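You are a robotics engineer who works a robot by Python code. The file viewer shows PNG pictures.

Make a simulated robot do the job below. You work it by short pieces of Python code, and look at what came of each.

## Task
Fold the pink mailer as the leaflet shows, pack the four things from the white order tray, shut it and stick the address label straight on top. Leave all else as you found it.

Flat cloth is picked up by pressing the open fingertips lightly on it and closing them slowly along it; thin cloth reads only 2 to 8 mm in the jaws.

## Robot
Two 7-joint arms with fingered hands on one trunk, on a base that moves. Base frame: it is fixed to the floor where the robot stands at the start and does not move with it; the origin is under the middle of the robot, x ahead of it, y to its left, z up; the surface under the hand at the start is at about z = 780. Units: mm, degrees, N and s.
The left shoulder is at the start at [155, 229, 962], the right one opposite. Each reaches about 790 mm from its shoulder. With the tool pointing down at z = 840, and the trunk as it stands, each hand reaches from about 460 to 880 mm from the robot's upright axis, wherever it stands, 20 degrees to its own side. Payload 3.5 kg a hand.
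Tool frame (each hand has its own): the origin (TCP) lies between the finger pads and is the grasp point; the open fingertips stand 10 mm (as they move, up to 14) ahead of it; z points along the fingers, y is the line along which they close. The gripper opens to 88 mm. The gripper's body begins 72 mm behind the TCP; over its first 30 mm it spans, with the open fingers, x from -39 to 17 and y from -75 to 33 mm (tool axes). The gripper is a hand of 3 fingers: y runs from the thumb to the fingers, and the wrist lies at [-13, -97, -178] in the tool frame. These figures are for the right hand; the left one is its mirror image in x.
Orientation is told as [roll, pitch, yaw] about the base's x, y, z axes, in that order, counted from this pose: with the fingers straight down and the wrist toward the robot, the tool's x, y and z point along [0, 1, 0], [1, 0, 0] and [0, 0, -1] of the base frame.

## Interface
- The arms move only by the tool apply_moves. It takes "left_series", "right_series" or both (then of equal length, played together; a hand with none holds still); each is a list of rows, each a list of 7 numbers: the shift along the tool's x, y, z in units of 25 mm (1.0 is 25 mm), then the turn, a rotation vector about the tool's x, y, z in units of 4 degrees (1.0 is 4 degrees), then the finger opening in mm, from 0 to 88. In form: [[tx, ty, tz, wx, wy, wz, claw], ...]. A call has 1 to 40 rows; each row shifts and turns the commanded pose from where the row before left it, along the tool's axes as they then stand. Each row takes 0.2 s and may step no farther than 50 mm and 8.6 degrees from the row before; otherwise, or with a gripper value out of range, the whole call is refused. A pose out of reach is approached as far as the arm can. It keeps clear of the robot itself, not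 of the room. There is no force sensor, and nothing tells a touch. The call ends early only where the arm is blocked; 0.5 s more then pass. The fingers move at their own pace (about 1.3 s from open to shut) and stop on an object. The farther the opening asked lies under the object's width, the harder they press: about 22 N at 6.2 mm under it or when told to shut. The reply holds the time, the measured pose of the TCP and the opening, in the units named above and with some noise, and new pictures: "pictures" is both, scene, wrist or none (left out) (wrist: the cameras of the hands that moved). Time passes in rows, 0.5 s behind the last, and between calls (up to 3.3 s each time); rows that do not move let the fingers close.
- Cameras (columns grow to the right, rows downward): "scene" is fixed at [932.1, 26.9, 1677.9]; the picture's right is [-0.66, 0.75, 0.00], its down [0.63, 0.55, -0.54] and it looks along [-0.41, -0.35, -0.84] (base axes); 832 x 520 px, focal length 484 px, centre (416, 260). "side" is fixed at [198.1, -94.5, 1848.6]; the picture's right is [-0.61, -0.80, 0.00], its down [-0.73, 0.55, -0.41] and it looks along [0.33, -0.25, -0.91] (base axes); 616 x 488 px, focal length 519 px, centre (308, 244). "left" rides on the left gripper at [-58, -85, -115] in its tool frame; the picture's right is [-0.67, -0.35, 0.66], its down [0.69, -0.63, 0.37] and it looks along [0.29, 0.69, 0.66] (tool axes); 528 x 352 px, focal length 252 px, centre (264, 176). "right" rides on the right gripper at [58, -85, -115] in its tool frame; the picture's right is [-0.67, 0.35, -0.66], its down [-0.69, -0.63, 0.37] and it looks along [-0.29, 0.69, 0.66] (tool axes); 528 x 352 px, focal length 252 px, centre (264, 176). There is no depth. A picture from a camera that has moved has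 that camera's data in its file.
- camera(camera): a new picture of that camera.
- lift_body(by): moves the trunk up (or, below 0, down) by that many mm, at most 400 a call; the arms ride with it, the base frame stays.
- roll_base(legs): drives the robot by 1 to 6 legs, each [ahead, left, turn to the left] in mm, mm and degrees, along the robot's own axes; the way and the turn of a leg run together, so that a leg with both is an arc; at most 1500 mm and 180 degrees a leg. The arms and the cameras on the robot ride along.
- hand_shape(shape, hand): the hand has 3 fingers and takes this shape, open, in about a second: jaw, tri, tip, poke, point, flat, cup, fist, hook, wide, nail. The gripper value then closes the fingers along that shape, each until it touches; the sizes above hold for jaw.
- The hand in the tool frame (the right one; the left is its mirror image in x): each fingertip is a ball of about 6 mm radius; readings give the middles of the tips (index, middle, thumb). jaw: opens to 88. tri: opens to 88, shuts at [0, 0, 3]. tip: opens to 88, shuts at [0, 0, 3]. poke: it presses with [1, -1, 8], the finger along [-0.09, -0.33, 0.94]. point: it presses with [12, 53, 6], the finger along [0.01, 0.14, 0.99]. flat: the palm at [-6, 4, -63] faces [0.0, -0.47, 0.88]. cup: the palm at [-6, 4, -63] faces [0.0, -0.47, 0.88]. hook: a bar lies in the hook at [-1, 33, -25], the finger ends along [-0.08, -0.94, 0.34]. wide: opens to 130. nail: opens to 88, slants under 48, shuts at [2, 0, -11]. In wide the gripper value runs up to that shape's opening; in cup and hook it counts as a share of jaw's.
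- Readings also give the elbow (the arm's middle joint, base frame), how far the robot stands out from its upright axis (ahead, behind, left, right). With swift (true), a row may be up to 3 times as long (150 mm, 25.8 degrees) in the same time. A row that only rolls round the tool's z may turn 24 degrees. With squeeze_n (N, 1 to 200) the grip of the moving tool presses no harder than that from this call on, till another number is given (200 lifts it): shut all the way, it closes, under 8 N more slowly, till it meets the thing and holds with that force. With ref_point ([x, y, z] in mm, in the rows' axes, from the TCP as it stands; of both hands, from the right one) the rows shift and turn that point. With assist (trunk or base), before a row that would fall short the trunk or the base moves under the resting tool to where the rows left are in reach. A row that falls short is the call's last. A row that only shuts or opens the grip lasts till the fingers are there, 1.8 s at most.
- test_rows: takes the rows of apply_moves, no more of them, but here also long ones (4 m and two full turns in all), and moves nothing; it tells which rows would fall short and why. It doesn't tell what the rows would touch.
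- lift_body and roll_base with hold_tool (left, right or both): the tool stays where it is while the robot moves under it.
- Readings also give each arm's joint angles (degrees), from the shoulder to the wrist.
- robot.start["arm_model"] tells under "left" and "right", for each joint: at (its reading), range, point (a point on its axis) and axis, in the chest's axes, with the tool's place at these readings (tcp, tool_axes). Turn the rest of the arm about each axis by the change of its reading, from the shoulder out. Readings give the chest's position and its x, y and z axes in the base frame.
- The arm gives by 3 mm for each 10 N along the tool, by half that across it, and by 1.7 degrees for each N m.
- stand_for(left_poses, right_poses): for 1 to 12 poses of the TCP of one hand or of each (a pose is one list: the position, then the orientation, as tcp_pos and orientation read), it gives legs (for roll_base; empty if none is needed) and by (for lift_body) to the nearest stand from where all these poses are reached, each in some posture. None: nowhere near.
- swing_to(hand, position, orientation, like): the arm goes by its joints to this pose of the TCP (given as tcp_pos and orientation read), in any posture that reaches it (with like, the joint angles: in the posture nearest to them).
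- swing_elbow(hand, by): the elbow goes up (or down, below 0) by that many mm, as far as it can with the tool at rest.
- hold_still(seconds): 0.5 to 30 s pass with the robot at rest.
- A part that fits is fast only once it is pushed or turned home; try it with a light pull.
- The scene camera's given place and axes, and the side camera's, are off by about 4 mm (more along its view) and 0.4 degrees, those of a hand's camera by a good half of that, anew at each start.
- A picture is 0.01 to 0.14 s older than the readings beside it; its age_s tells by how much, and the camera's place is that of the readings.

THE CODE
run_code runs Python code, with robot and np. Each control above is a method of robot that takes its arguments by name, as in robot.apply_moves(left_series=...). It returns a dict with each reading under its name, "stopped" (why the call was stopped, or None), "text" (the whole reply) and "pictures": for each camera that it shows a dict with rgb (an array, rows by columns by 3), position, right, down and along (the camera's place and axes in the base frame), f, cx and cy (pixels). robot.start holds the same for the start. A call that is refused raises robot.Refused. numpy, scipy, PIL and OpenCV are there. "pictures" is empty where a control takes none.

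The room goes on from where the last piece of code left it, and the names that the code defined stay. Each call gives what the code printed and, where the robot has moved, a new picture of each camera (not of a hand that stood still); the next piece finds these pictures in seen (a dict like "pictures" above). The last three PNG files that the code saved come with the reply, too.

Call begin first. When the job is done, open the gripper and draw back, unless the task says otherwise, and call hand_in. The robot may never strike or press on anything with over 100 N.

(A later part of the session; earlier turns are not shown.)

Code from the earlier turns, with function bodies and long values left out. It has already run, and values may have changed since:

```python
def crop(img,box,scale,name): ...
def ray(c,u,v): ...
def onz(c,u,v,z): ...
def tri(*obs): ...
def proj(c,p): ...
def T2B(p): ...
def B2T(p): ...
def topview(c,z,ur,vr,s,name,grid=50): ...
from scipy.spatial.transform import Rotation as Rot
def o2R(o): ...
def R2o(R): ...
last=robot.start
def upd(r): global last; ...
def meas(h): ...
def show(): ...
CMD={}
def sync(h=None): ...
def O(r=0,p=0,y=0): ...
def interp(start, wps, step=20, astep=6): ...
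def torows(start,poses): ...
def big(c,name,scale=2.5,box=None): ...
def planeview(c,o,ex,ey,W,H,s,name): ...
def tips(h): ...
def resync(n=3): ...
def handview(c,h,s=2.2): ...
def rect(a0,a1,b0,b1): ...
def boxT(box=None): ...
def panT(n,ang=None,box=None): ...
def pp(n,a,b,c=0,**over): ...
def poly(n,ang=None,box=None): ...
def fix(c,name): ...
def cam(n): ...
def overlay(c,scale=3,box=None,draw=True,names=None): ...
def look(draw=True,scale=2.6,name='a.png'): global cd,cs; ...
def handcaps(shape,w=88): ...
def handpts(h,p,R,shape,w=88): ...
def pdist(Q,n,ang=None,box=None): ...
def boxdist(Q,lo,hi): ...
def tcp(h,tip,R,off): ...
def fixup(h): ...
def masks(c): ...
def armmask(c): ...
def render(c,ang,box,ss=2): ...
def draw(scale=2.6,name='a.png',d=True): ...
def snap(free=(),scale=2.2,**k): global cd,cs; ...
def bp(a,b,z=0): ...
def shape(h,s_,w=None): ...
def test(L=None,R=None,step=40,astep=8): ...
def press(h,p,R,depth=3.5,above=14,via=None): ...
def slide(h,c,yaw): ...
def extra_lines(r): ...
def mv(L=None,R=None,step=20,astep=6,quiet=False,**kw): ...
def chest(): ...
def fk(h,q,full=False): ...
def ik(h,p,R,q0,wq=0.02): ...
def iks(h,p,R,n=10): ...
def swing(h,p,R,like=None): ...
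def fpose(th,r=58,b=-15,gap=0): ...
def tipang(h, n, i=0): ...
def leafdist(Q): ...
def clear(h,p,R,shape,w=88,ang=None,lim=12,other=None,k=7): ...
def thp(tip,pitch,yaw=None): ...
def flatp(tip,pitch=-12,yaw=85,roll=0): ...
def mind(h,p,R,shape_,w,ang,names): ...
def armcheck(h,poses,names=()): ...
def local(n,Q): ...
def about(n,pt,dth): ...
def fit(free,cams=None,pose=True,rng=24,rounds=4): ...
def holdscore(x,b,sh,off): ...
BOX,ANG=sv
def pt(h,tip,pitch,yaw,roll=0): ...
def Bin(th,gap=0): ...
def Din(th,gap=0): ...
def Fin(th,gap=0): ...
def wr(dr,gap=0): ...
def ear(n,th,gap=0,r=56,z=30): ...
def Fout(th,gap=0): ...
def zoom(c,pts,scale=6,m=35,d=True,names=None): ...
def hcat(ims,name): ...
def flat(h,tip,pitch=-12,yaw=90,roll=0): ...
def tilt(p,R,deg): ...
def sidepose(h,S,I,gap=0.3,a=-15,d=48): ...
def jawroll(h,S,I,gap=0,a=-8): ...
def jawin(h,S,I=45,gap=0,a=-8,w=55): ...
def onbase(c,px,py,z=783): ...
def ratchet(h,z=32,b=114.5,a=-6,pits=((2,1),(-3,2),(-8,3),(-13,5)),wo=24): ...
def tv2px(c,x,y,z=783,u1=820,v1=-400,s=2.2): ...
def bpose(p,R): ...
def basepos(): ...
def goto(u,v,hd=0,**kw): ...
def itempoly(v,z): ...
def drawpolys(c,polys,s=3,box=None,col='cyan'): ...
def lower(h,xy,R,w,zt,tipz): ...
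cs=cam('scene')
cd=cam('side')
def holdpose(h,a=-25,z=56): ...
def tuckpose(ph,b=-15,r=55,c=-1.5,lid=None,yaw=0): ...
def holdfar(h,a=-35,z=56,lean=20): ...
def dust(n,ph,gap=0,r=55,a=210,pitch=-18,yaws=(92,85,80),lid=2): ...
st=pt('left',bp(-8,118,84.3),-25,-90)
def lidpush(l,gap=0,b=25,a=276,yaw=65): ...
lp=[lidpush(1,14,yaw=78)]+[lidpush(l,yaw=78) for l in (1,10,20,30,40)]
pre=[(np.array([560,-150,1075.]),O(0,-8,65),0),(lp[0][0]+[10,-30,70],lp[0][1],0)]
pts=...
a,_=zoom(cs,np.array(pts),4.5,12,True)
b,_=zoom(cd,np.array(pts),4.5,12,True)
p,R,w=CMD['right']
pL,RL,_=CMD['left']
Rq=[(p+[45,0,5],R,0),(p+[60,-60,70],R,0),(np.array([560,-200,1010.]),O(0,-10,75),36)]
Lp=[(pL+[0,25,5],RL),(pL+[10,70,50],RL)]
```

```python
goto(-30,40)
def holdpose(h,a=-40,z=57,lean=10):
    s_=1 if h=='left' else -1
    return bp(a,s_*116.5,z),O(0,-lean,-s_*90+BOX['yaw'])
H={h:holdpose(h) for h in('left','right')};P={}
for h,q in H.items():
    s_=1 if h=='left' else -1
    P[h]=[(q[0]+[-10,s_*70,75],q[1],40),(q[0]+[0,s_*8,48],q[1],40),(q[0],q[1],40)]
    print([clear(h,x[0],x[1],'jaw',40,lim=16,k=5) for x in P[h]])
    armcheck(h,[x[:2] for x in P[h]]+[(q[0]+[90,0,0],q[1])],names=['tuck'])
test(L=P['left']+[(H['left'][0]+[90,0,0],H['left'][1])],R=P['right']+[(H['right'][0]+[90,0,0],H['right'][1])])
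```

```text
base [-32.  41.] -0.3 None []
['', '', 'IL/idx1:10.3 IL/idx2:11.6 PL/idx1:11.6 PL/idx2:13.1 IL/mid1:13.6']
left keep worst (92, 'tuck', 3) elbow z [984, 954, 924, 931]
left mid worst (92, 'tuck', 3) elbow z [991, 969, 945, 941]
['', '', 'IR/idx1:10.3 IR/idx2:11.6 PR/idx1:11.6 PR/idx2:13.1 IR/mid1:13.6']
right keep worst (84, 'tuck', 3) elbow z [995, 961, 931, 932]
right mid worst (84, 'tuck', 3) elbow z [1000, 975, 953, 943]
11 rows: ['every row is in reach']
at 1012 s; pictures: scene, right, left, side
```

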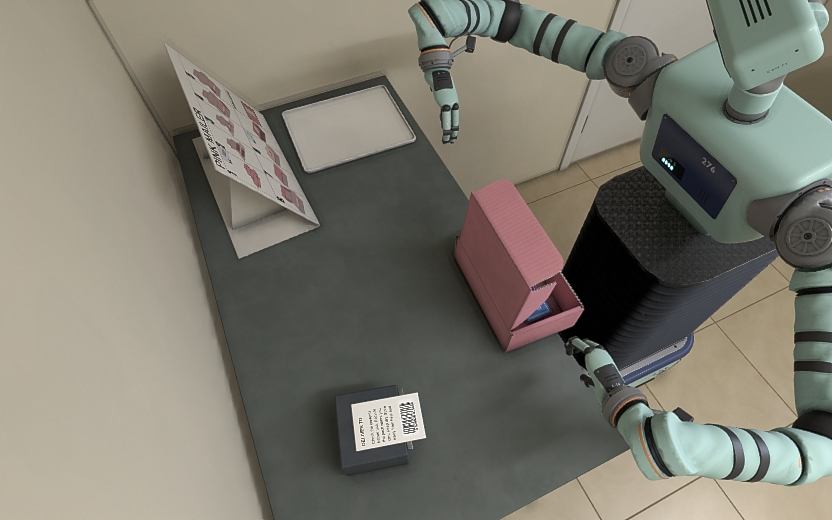

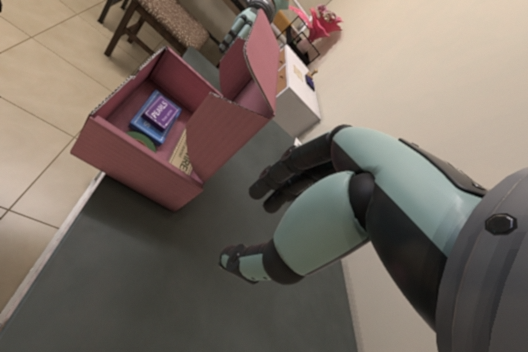

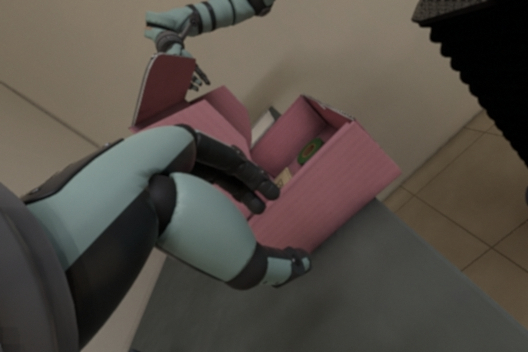

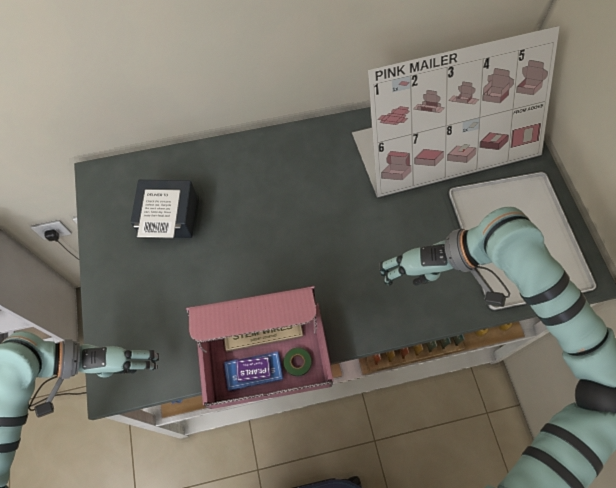

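```python
H={'left':(bp(-40,116,57),H['left'][1]),'right':(bp(-40,-113.5,57),H['right'][1])}
mv(L=P['left'][:1],R=P['right'][:1],step=20,quiet=True)
mv(L=P['left'][1:2],R=P['right'][1:2],step=12,quiet=True);fixup('left');fixup('right')
mv(L=[H['left']],R=[H['right']],step=8)
mv(L=[(None,None,0)],R=[(None,None,0)],squeeze_n=12)
print(local('base',tips('left')).round(1),local('base',tips('right')).round(1))
ok=all(0.5<last[h+'_width']<16 or h=='left' for h in H)
new={'c':np.array([535,40,783.]),'yaw':0.}
T=boxT(new)@np.linalg.inv(boxT())
mv(L=[(T[:3,:3]@CMD['left'][0]+T[:3,3],T[:3,:3]@CMD['left'][1])],R=[(T[:3,:3]@CMD['right'][0]+T[:3,3],T[:3,:3]@CMD['right'][1])],step=5,astep=1)
BOX.update(new)
snap(['lid','tuck'],rng=8)
print(local('base',tips('left')).round(1),local('base',tips('right')).round(1))
```

```text
left at [413.1 154.9 840.1] [  0.1 -10.1 -92.4] err [-2.   0.4  0.1] w 38.9 q [51, 58, -31, 116, 122, -80, -16]
right at [403.8 -77.6 841.1] [ 0.4 -9.9 87.9] err [-1.8 -2.8  1.1] w 38.5 q [50, 61, -32, 120, 118, -75, -12]
left at [413.1 154.9 839.9] [  0.2 -10.  -92.4] err [-2.   0.4 -0.1] w 4.4 q [51, 58, -31, 116, 122, -80, -16]
right at [403.7 -77.5 841.4] [ 0.4 -9.9 87.9] err [-1.8 -2.7  1.4] w 3.8 q [50, 61, -32, 120, 118, -75, -12]
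[[-47.8 109.9  53.8]
 [-32.4 109.2  55. ]
 [-41.8 127.6  53.4]] [[ -43.8 -110.6   54.9]
 [ -31.8 -109.1   56.7]
 [ -40.7 -128.3   54.1]]
left at [491.6 156.1 838.5] [  0.1 -10.  -90. ] err [-3.4  0.1 -1.5] w 4.1 q [60, 52, -34, 98, 125, -84, -22]
right at [494.7 -74.  840.7] [  0.4 -10.   90. ] err [-0.3 -0.5  0.7] w 5.4 q [61, 52, -36, 97, 126, -83, -22]
fit 7024 {'u': 536.3, 'v': 41.1, 'yaw': 1.2, 'lid': 5.0, 'tuck': 64.0}
[[-48.3 110.5  53.6]
 [-33.1 109.6  53.6]
 [-41.  127.7  51.2]] [[ -46.4 -108.3   56.5]
 [ -35.6 -107.4   55.5]
 [ -42.2 -125.4   53.6]]
at 1025 s; pictures: scene, right, left, side, a.png
```

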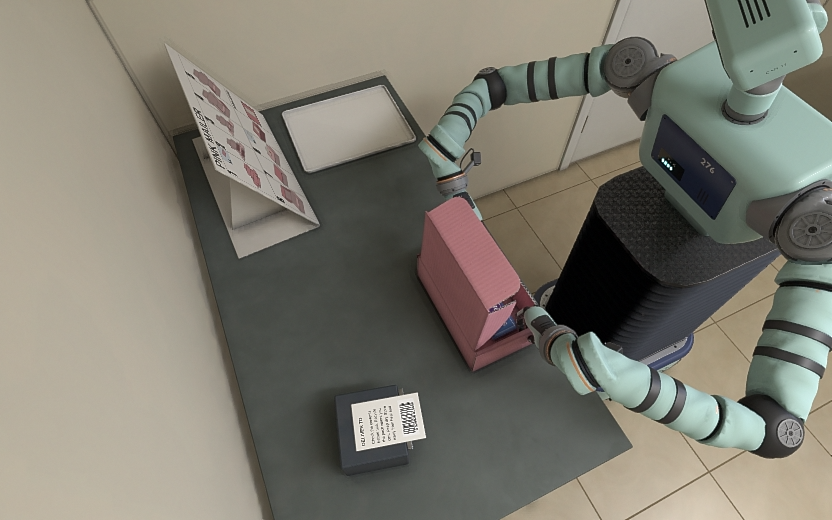

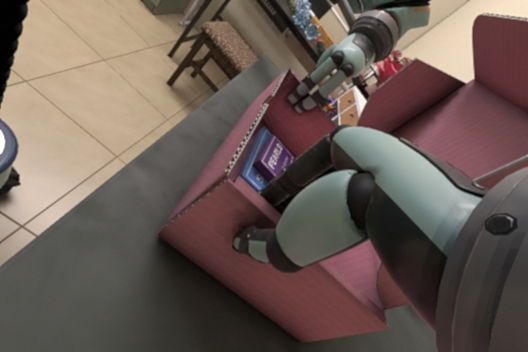

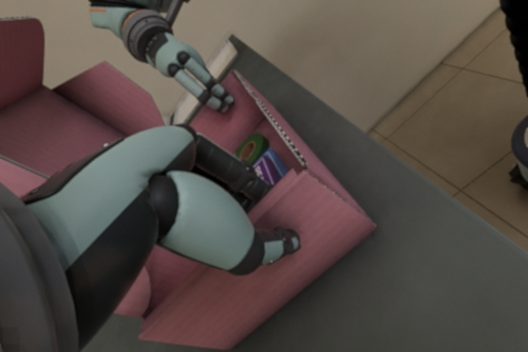

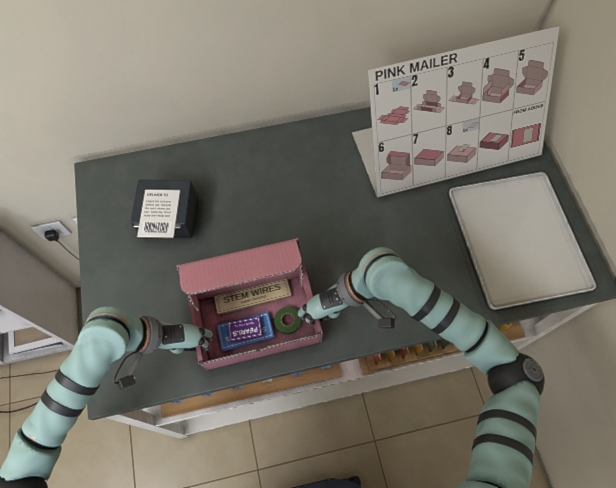

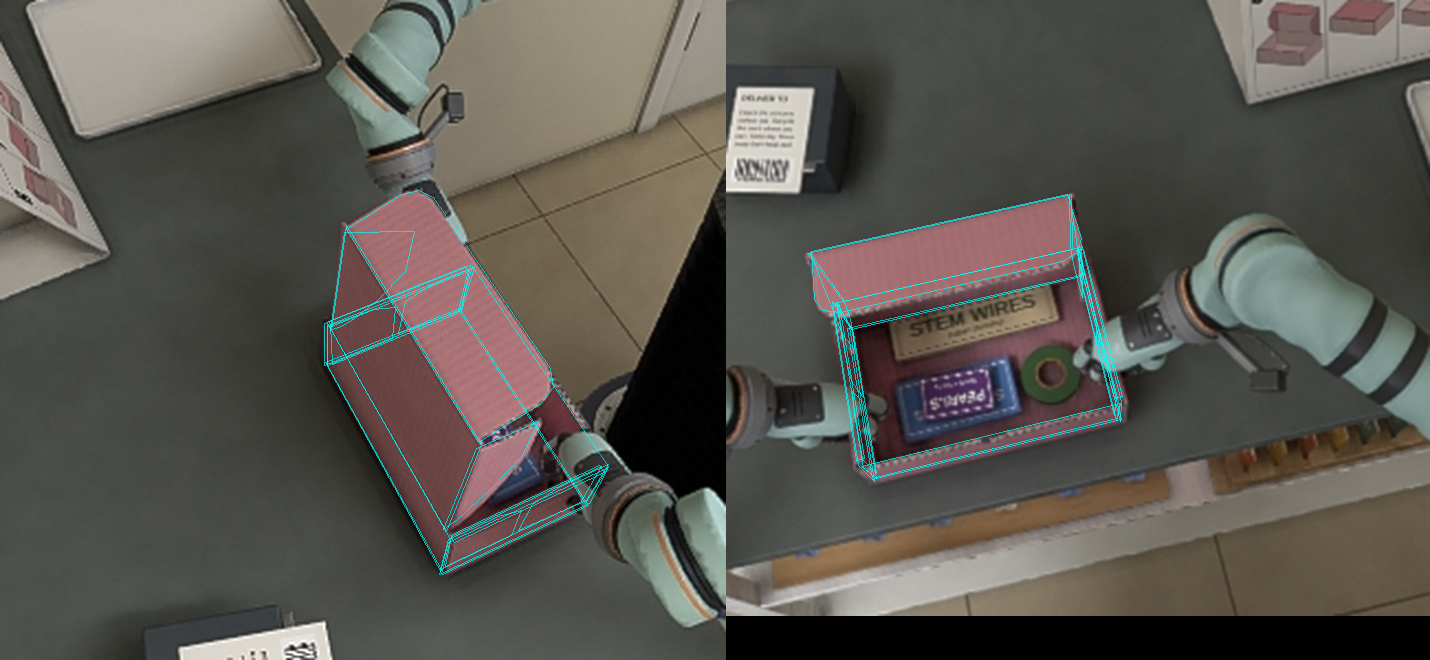

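```python
ANG['tuck']=66
for a,z,lean in ((-40,57,10),(-50,62,20),(-52,64,28)):
    q=holdpose('left',a,z,lean)
    print(a,z,lean)
    for l in (5,20,30,40,50,56): 
        ang=dict(ANG);ang['lid']=l
        print('  ',l,{n:round(mind('left',*q,'jaw',6,{'lid':l},[n]),1) for n in('DL','tuck','lid','F')})
```

```text
-40 57 10
   5 {'DL': 23.0, 'tuck': 90.6, 'lid': 85.2, 'F': 26.1}
   20 {'DL': 5.1, 'tuck': 70.3, 'lid': 65.4, 'F': 26.1}
   30 {'DL': -4.0, 'tuck': 55.7, 'lid': 49.3, 'F': 26.1}
   40 {'DL': -7.0, 'tuck': 37.3, 'lid': 31.4, 'F': 26.1}
   50 {'DL': -8.8, 'tuck': 21.3, 'lid': 12.3, 'F': 26.1}
   56 {'DL': -10.7, 'tuck': 12.9, 'lid': 0.8, 'F': 26.1}
-50 62 20
   5 {'DL': 36.4, 'tuck': 105.6, 'lid': 95.9, 'F': 16.6}
   20 {'DL': 18.9, 'tuck': 73.3, 'lid': 74.8, 'F': 16.6}
   30 {'DL': 9.3, 'tuck': 53.2, 'lid': 57.5, 'F': 16.6}
   40 {'DL': 2.2, 'tuck': 32.7, 'lid': 38.2, 'F': 16.6}
   50 {'DL': -2.5, 'tuck': 16.8, 'lid': 18.2, 'F': 16.6}
   56 {'DL': -4.2, 'tuck': 9.8, 'lid': 7.1, 'F': 16.6}
-52 64 28
   5 {'DL': 43.1, 'tuck': 107.8, 'lid': 99.4, 'F': 14.8}
   20 {'DL': 27.4, 'tuck': 75.3, 'lid': 78.4, 'F': 14.8}
   30 {'DL': 17.1, 'tuck': 56.0, 'lid': 61.3, 'F': 14.8}
   40 {'DL': 7.2, 'tuck': 36.0, 'lid': 42.6, 'F': 14.8}
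   50 {'DL': 1.9, 'tuck': 21.2, 'lid': 24.1, 'F': 14.8}
   56 {'DL': 0.1, 'tuck': 15.1, 'lid': 15.1, 'F': 14.8}
at 1025 s; pictures: none, as the robot has not moved
```

```python
mv(L=[(None,None,34)],quiet=True)
q=holdpose('left',-51,62,24)
print(clear('left',*q,'jaw',34,lim=14))
mv(L=[q],step=5,astep=4)
mv(L=[(None,None,0)],squeeze_n=18)
print(local('base',tips('left')).round(1))
mv(R=[(None,None,36)],quiet=True)
p,R,w=CMD['right']
Rq=[(p+[0,-8,50],R),(p+[0,-80,110],R),(np.array([545,-190,1040.]),O(0,-8,75),0)]
print([clear('right',x[0],x[1],'jaw',36,lim=15) for x in Rq])
mv(R=Rq,step=20,squeeze_n=10)
goto(30,65,hold_tool='left');CMD['left']=(CMD['left'][0],CMD['left'][1],0)
snap(['lid'],rng=6)
print(local('base',tips('left')).round(1),last['left_width'])
lp=[lidpush(5,14,b=65,yaw=75)]+[lidpush(l,b=65,yaw=75) for l in (5,15,25,35,48)]
oth=('left',*meas('left'),'jaw',5)
for q in lp: print(q[3],q[0].round(),clear('right',q[0],q[1],'jaw',0,ang=q[3],lim=6,other=oth))
pre=[(lp[0][0]+[10,-120,85],lp[0][1],0),(lp[0][0]+[10,-20,60],lp[0][1],0)]
print([clear('right',q[0],q[1],'jaw',0,lim=25) for q in pre])
test(R=pre+[q[:3] for q in lp]);armcheck('right',[q[:2] for q in pre]+lp,names=['DR','tuck','lid'])
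```

```text
IL/idx1:6.3 IL/idx2:6.8 PL/idx1:7.0 PL/idx2:7.5 IL/mid1:8.9 IL/mid2:8.9 PL/mid1:9.6
left at [480.  156.1 844.8] [  0.1 -24.3 -88.8] err [-2.9 -0.3 -0.2] w 31.5 q [49, 51, -25, 99, 130, -78, -32]
left at [480.1 156.1 844.3] [  0.3 -24.2 -88.8] err [-2.8 -0.4 -0.7] w 4.7 q [49, 50, -25, 99, 130, -78, -32]
[[-59.1 110.1  59.4]
 [-44.2 109.8  59.8]
 [-54.1 129.6  52.2]]
['', '', '']
right at [ 544.6 -189.2 1042.5] [ 0.2 -8.1 75.3] err [-0.4  0.8  2.5] w 0.0 q [84, 69, -34, 82, 147, -102, -7]
base [31. 64.] 0.4 None []
fit 9397 {'u': 528.3, 'v': 35.1, 'yaw': -1.1, 'lid': 11.0}
[[-53.4 116.3  59.3]
 [-38.  113.7  60.3]
 [-46.2 131.7  52.5]] 2.7
{'lid': 5} [624.  98. 987.] 
{'lid': 5} [610.  98. 986.] lid/thb1:-0.1 tuck/thb1:0.4 lid/thb2:2.5 tuck/thb0:2.9 lid/idx2:3.9 lid/idx1:4.1 lid/thb0:4.4
{'lid': 15} [584.  99. 984.] lid/thb1:-0.1 lid/idx2:0.2 tuck/thb1:0.7 lid/thb2:0.9 lid/idx1:2.6 tuck/thb2:5.0 tuck/thb0:5.2
{'lid': 25} [562.  99. 978.] lid/idx2:0.1 lid/thb2:0.8 lid/thb1:2.4 tuck/thb1:4.2 lid/idx1:4.6
{'lid': 35} [542.  99. 969.] lid/idx2:0.1 lid/thb2:0.5 lid/thb1:4.4
{'lid': 48} [518. 100. 951.] lid/idx2:0.3 lid/thb2:0.3
['', '']
14 rows: ['every row is in reach']
right keep worst (43, 'tuck', 3) elbow z [1093, 1087, 1050, 1048, 1046, 1043, 1037, 1027]
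right mid worst (32, 'tuck', 2) elbow z [1083, 1067, 1024, 1023, 1024, 1026, 1027, 1024]
at 1037 s; pictures: scene, right, left, side, a.png
```

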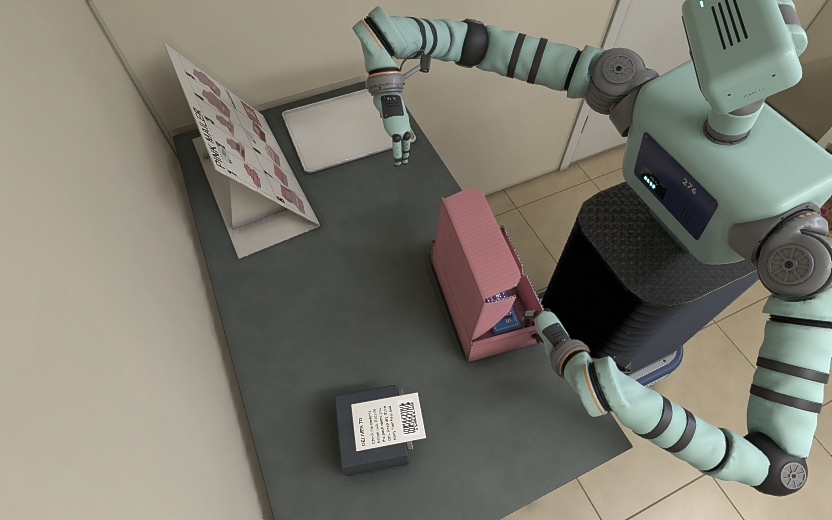

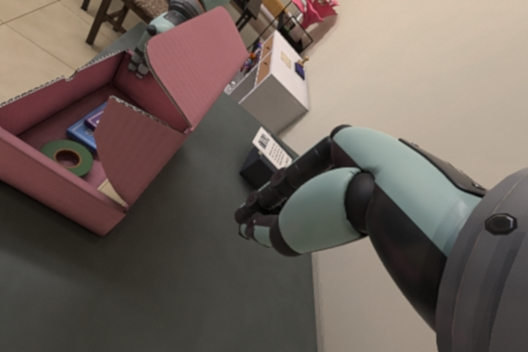

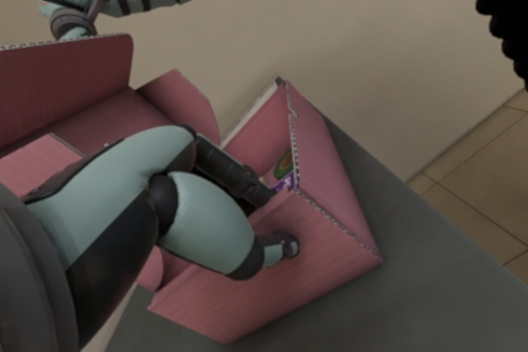

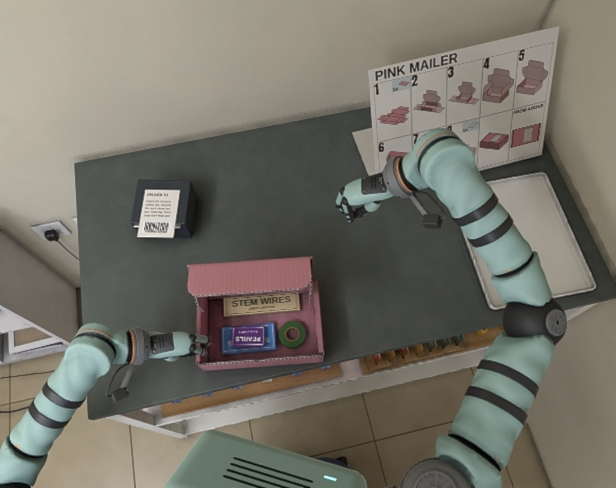

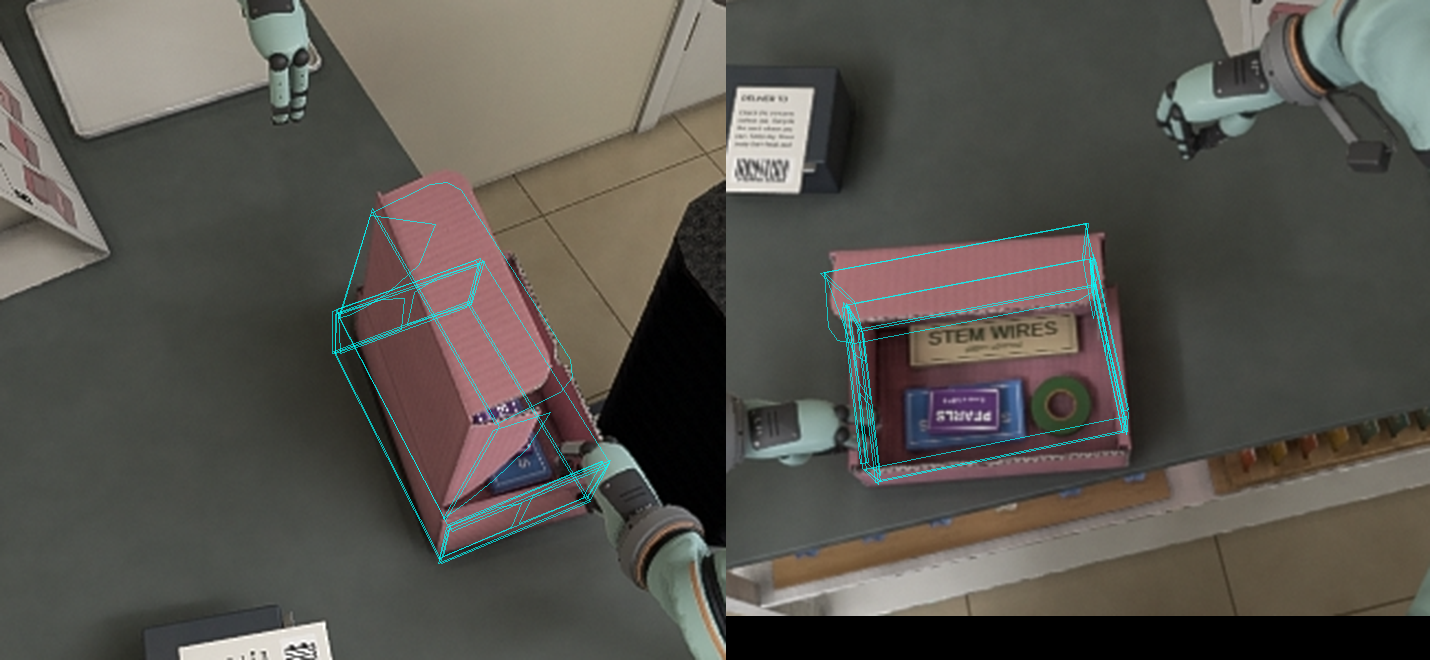

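```python
BOX['c']=np.array([515,33,783.]);BOX['yaw']=-8.5;ANG['lid']=5
fit(['lid'],rng=12);fit(['lid','tuck','F'],rng=4);draw(2.2)
print(local('base',tips('left')).round(1))
cl=cam('left');cr=cam('right');hcat([overlay(cl,1.6,(0,0,528,352),True),overlay(cr,1.6,(0,0,528,352),True)],'z.png')
```

```text
fit 6930 {'u': 514.0, 'v': 33.0, 'yaw': -8.2, 'lid': 4.2}
fit 6907 {'u': 514.0, 'v': 33.1, 'yaw': -8.2, 'lid': 4.2, 'tuck': 65.7, 'F': 86.0}
[[-53.6 112.7  59.3]
 [-38.  112.   60.3]
 [-48.4 128.8  52.5]]
at 1037 s; pictures: a.png, z.png
```

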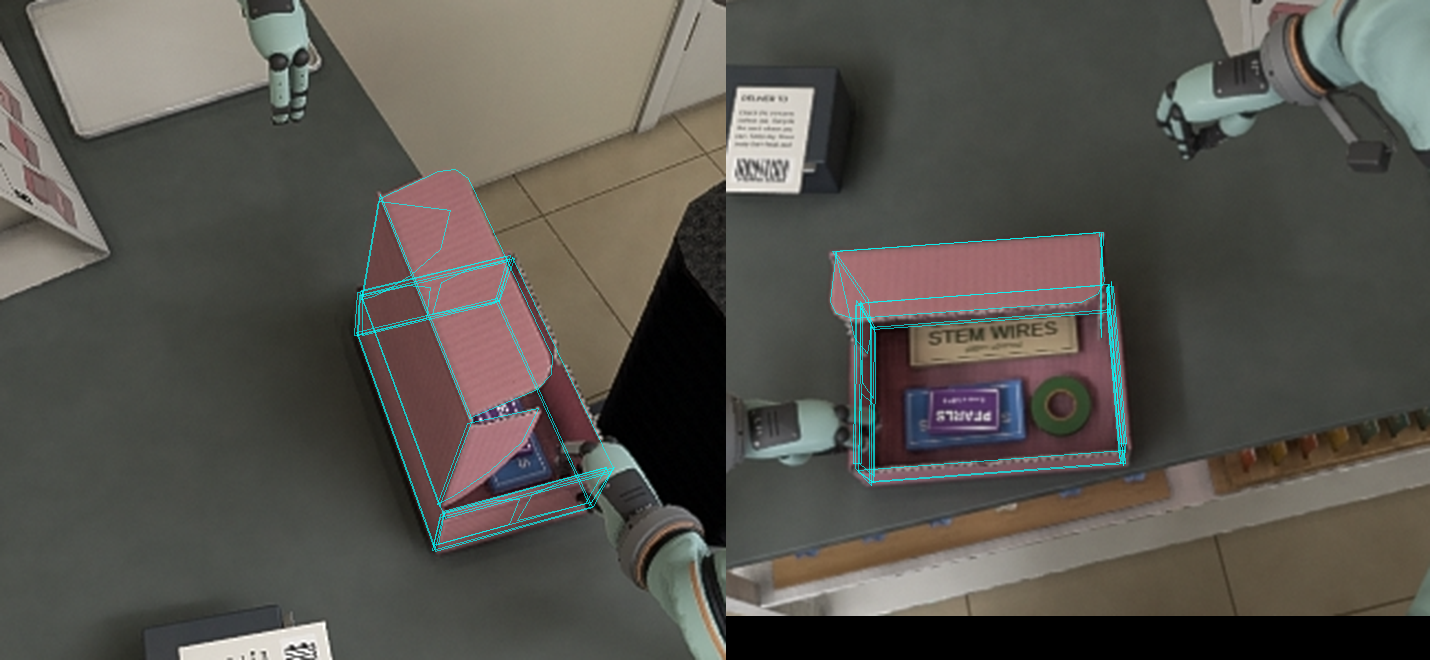

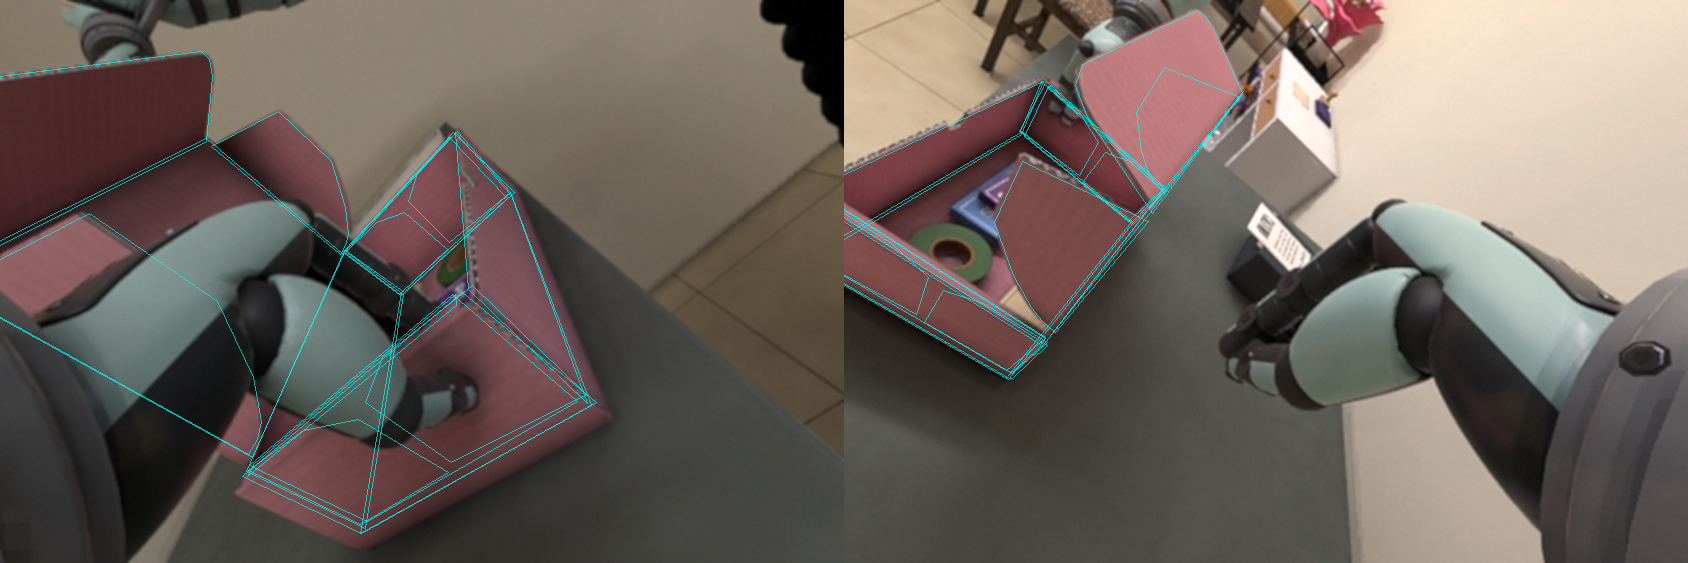

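```python
p,R,w=CMD['left'];Rz=Rot.from_euler('z',9,degrees=True).as_matrix()
mv(L=[(p+[10,0,-1],Rz@R,0)],step=3,astep=1.5)
BOX['c']=np.array([540,40,783.]);BOX['yaw']=0
snap(['lid'],rng=14);fit(['lid'],rng=4);draw(2.2)
print(local('base',tips('left')).round(1),last['left_width'])
lp=[lidpush(4,14,b=78,yaw=72)]+[lidpush(l,b=78,yaw=72) for l in (4,15,25,35,47)]
oth=('left',*meas('left'),'jaw',5)
for q in lp: print(q[3],q[0].round(),clear('right',q[0],q[1],'jaw',0,ang=q[3],lim=3,other=oth),'|',clear('left',*meas('left'),'jaw',5,ang=q[3],lim=12,k=20).count('DL/'))
pre=[(lp[0][0]+[10,-120,85],lp[0][1],0),(lp[0][0]+[10,-20,60],lp[0][1],0)]
print([clear('right',q[0],q[1],'jaw',0,lim=25) for q in pre])
test(R=pre+[q[:3] for q in lp]);armcheck('right',[q[:2] for q in pre]+lp,names=['DR','tuck','lid'])
```

```text
left at [493.4 154.9 842. ] [  0.  -23.2 -79.8] err [ 0.3 -0.8 -0.2] w 3.1 q [42, 53, -24, 118, 111, -66, -16]
fit 6728 {'u': 542.8, 'v': 38.6, 'yaw': -0.1, 'lid': 4.2}
fit 6728 {'u': 542.8, 'v': 38.6, 'yaw': -0.1, 'lid': 4.2}
[[-52.3 111.4  56.9]
 [-38.8 111.   58.3]
 [-49.8 127.5  51.8]] 3.1
{'lid': 4} [639. 116. 987.]  | 0
{'lid': 4} [627. 116. 986.] lid/thb1:0.1 tuck/thb1:0.4 tuck/thb0:2.5 | 0
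{'lid': 15} [598. 116. 984.] lid/thb1:0.1 tuck/thb1:0.9 lid/thb2:1.4 lid/idx2:1.6 | 0
{'lid': 25} [575. 116. 978.] lid/idx2:-0.1 lid/thb2:-0.0 lid/thb1:1.4 tuck/thb1:2.9 | 0
{'lid': 35} [555. 116. 969.] lid/thb2:0.2 lid/idx2:0.4 | 0
{'lid': 47} [533. 116. 953.] lid/thb2:0.1 lid/idx2:0.5 | 2
['', '']
15 rows: ['every row is in reach']
right keep worst (38, 'tuck', 2) elbow z [1097, 1092, 1055, 1054, 1051, 1048, 1042, 1033]
right mid worst (21, 'tuck', 2) elbow z [1085, 1069, 1023, 1020, 1019, 1021, 1023, 1020]
at 1039 s; pictures: scene, left, side, a.png
```

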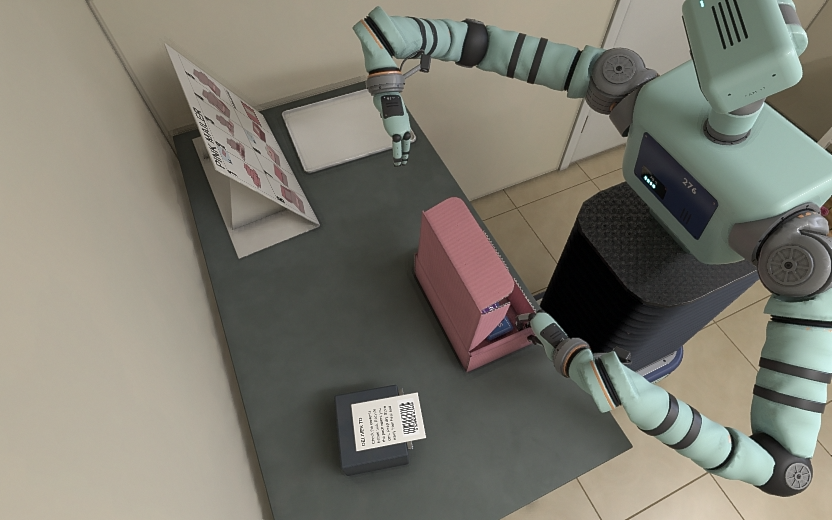

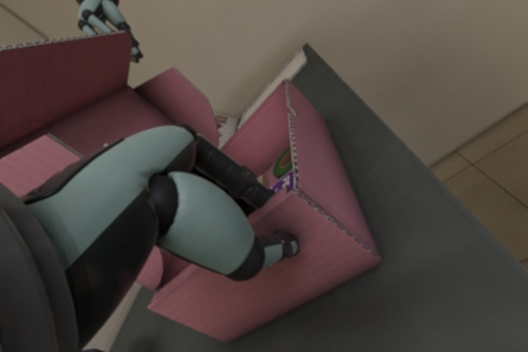

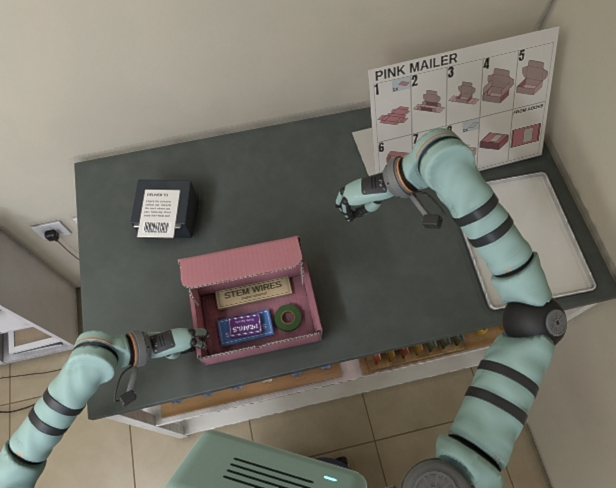

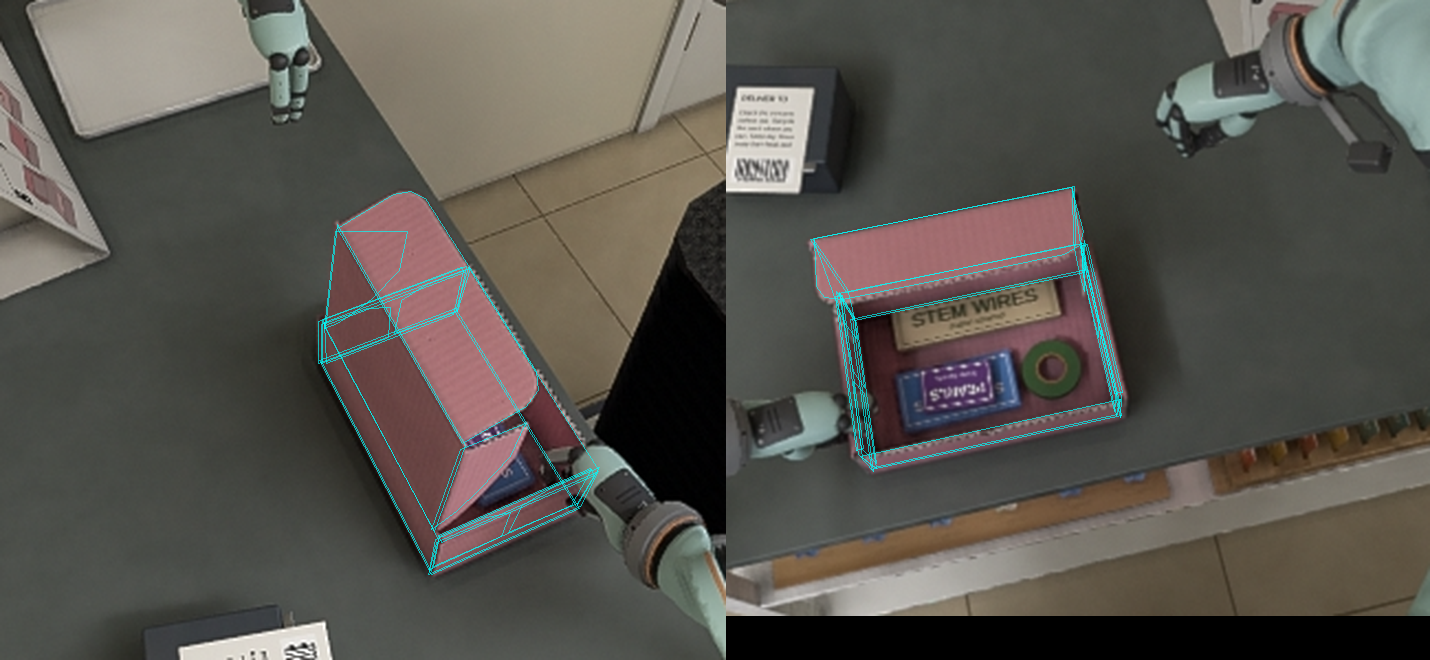

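```python
mv(R=pre,step=25,quiet=True);fixup('right')
mv(R=[lp[0][:3]],step=15,quiet=True)
mv(R=[q[:3] for q in lp[1:4]],step=7)
ANG['lid']=24
snap(['lid'],rng=12)
print(local('base',tips('left')).round(1),B2T(last['right_elbow']).round())
```

```text
right at [573.6 114.9 977.6] [-0.1 -8.2 71.8] err [-1.2 -1.3 -0.5] w 0.0 q [93, 40, -50, 95, 108, -77, 22]
fit 5183 {'u': 552.0, 'v': 43.4, 'yaw': 4.4, 'lid': 26.5}
[[-53.2 113.2  59.1]
 [-40.4 111.8  60.2]
 [-50.  129.   53.8]] [ 433. -251. 1048.]
at 1046 s; pictures: scene, right, side, a.png
```

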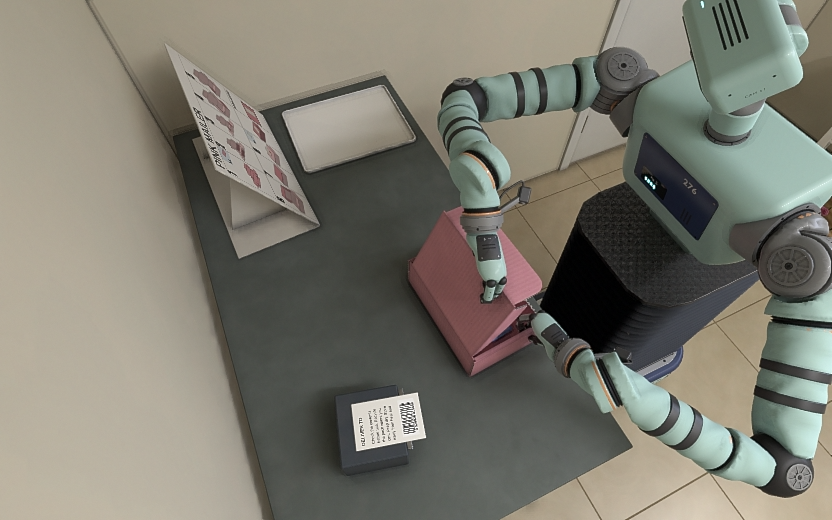

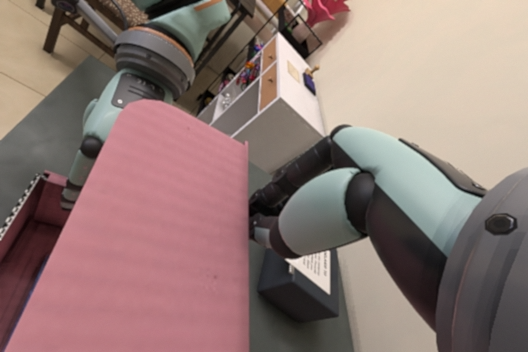

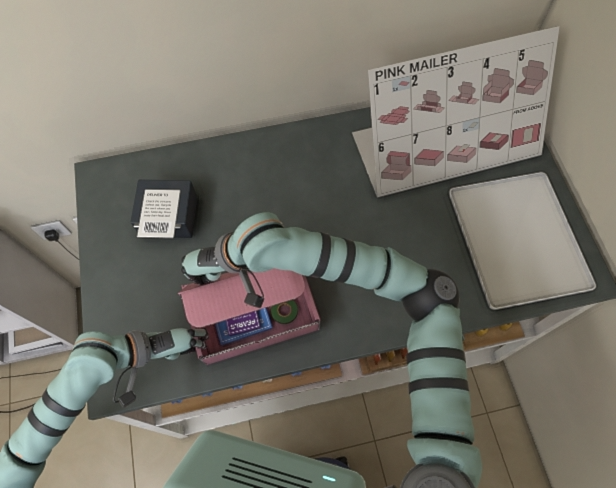

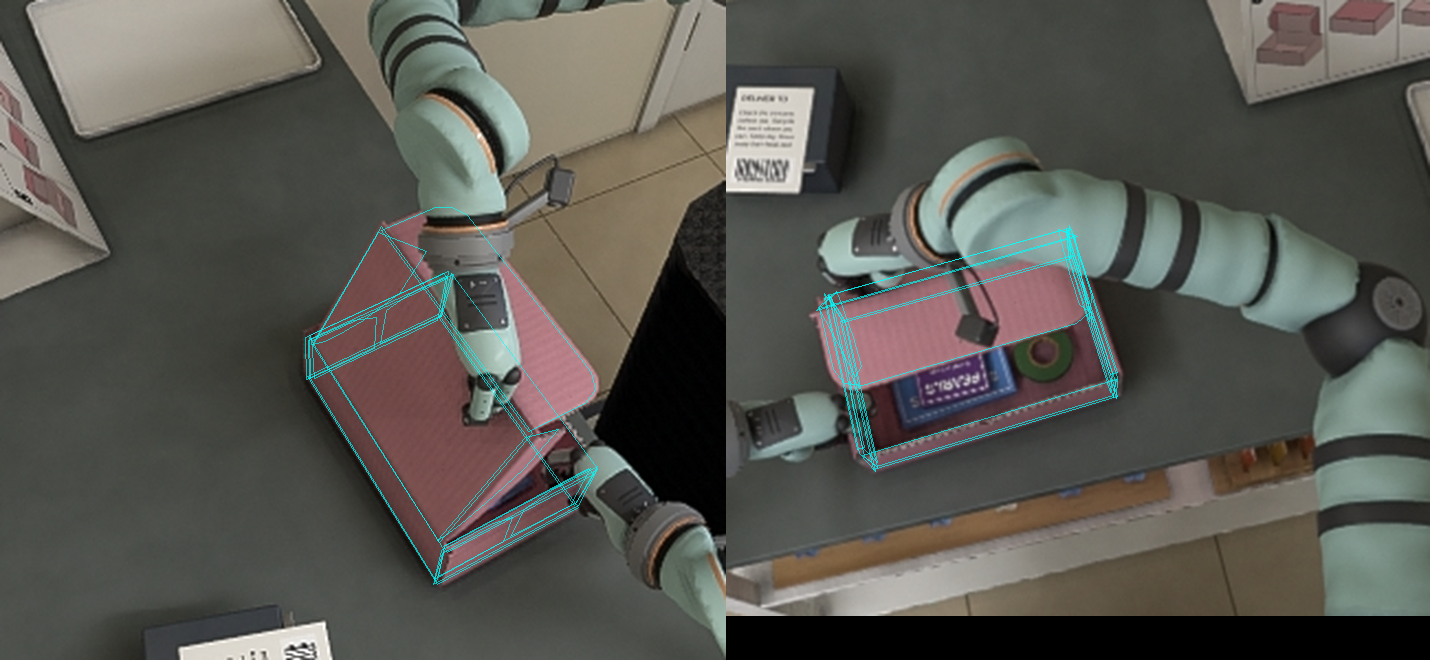

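```python
lp=[lidpush(l,b=76,yaw=70) for l in (33,40,46)]
oth=('left',*meas('left'),'jaw',5)
for q in lp: print(q[3],q[0].round(),clear('right',q[0],q[1],'jaw',0,ang=q[3],lim=0,other=oth),'|',clear('left',*meas('left'),'jaw',5,ang=q[3],lim=10,k=20))
mv(R=[q[:3] for q in lp],step=6)
ANG['lid']=46
snap(['lid'],rng=8)
pts=[pp('F',-149,-115),pp('F',-149,115),pp('tuck',369,100),pp('lid',298,108),pp('lid',298,-108),bp(-75,118),bp(-75,-118),bp(75,118),bp(75,-118,75)]
a,_=zoom(cs,np.array(pts),4.5,12,False);b,_=zoom(cd,np.array(pts),4.5,12,False);hcat([a,b],'z.png')
```

```text
{'lid': 33} [562. 120. 971.]  | IL/idx1:-6.5 PL/idx1:-6.5 IL/idx2:-6.0 PL/idx2:-6.0 IL/mid2:-5.7 IL/mid1:-5.5 PL/mid1:-5.5 PL/mid2:-5.0 FeL/idx1:-4.2 FeL/idx2:-3.7 FeL/mid1:-2.7 FeL/mid2:-2.2 SL/idx1:-1.7 SL/thb2:-1.7 SL/idx2:-1.2 SL/mid1:-0.3 SL/mid2:0.2 FeL/thb2:1.3 IL/thb2:4.9 SL/thb1:6.2
{'lid': 40} [549. 119. 963.]  | IL/idx1:-6.5 PL/idx1:-6.5 IL/idx2:-6.0 PL/idx2:-6.0 IL/mid2:-5.7 IL/mid1:-5.5 PL/mid1:-5.5 PL/mid2:-5.0 FeL/idx1:-4.2 FeL/idx2:-3.7 FeL/mid1:-2.7 FeL/mid2:-2.2 SL/idx1:-1.7 SL/thb2:-1.7 SL/idx2:-1.2 SL/mid1:-0.3 SL/mid2:0.2 FeL/thb2:1.3 IL/thb2:4.9 SL/thb1:6.2
{'lid': 46} [538. 118. 954.] lid/thb2:-0.1 | IL/idx1:-6.5 PL/idx1:-6.5 IL/idx2:-6.0 PL/idx2:-6.0 IL/mid2:-5.7 IL/mid1:-5.5 PL/mid1:-5.5 PL/mid2:-5.0 FeL/idx1:-4.2 FeL/idx2:-3.7 FeL/mid1:-2.7 FeL/mid2:-2.2 SL/idx1:-1.7 SL/thb2:-1.7 SL/idx2:-1.2 SL/mid1:-0.3 SL/mid2:0.2 FeL/thb2:1.3 DL/mid0:2.7 DL/mid1:3.7
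right at [535.5 116.4 954.3] [-0.3 -8.1 74.6] err [-2.8 -1.8  0.1] w 0.0 q [89, 42, -51, 104, 104, -75, 25]
fit 4186 {'u': 549.9, 'v': 44.5, 'yaw': 4.4, 'lid': 41.3}
at 1049 s; pictures: scene, right, side, a.png, z.png
```

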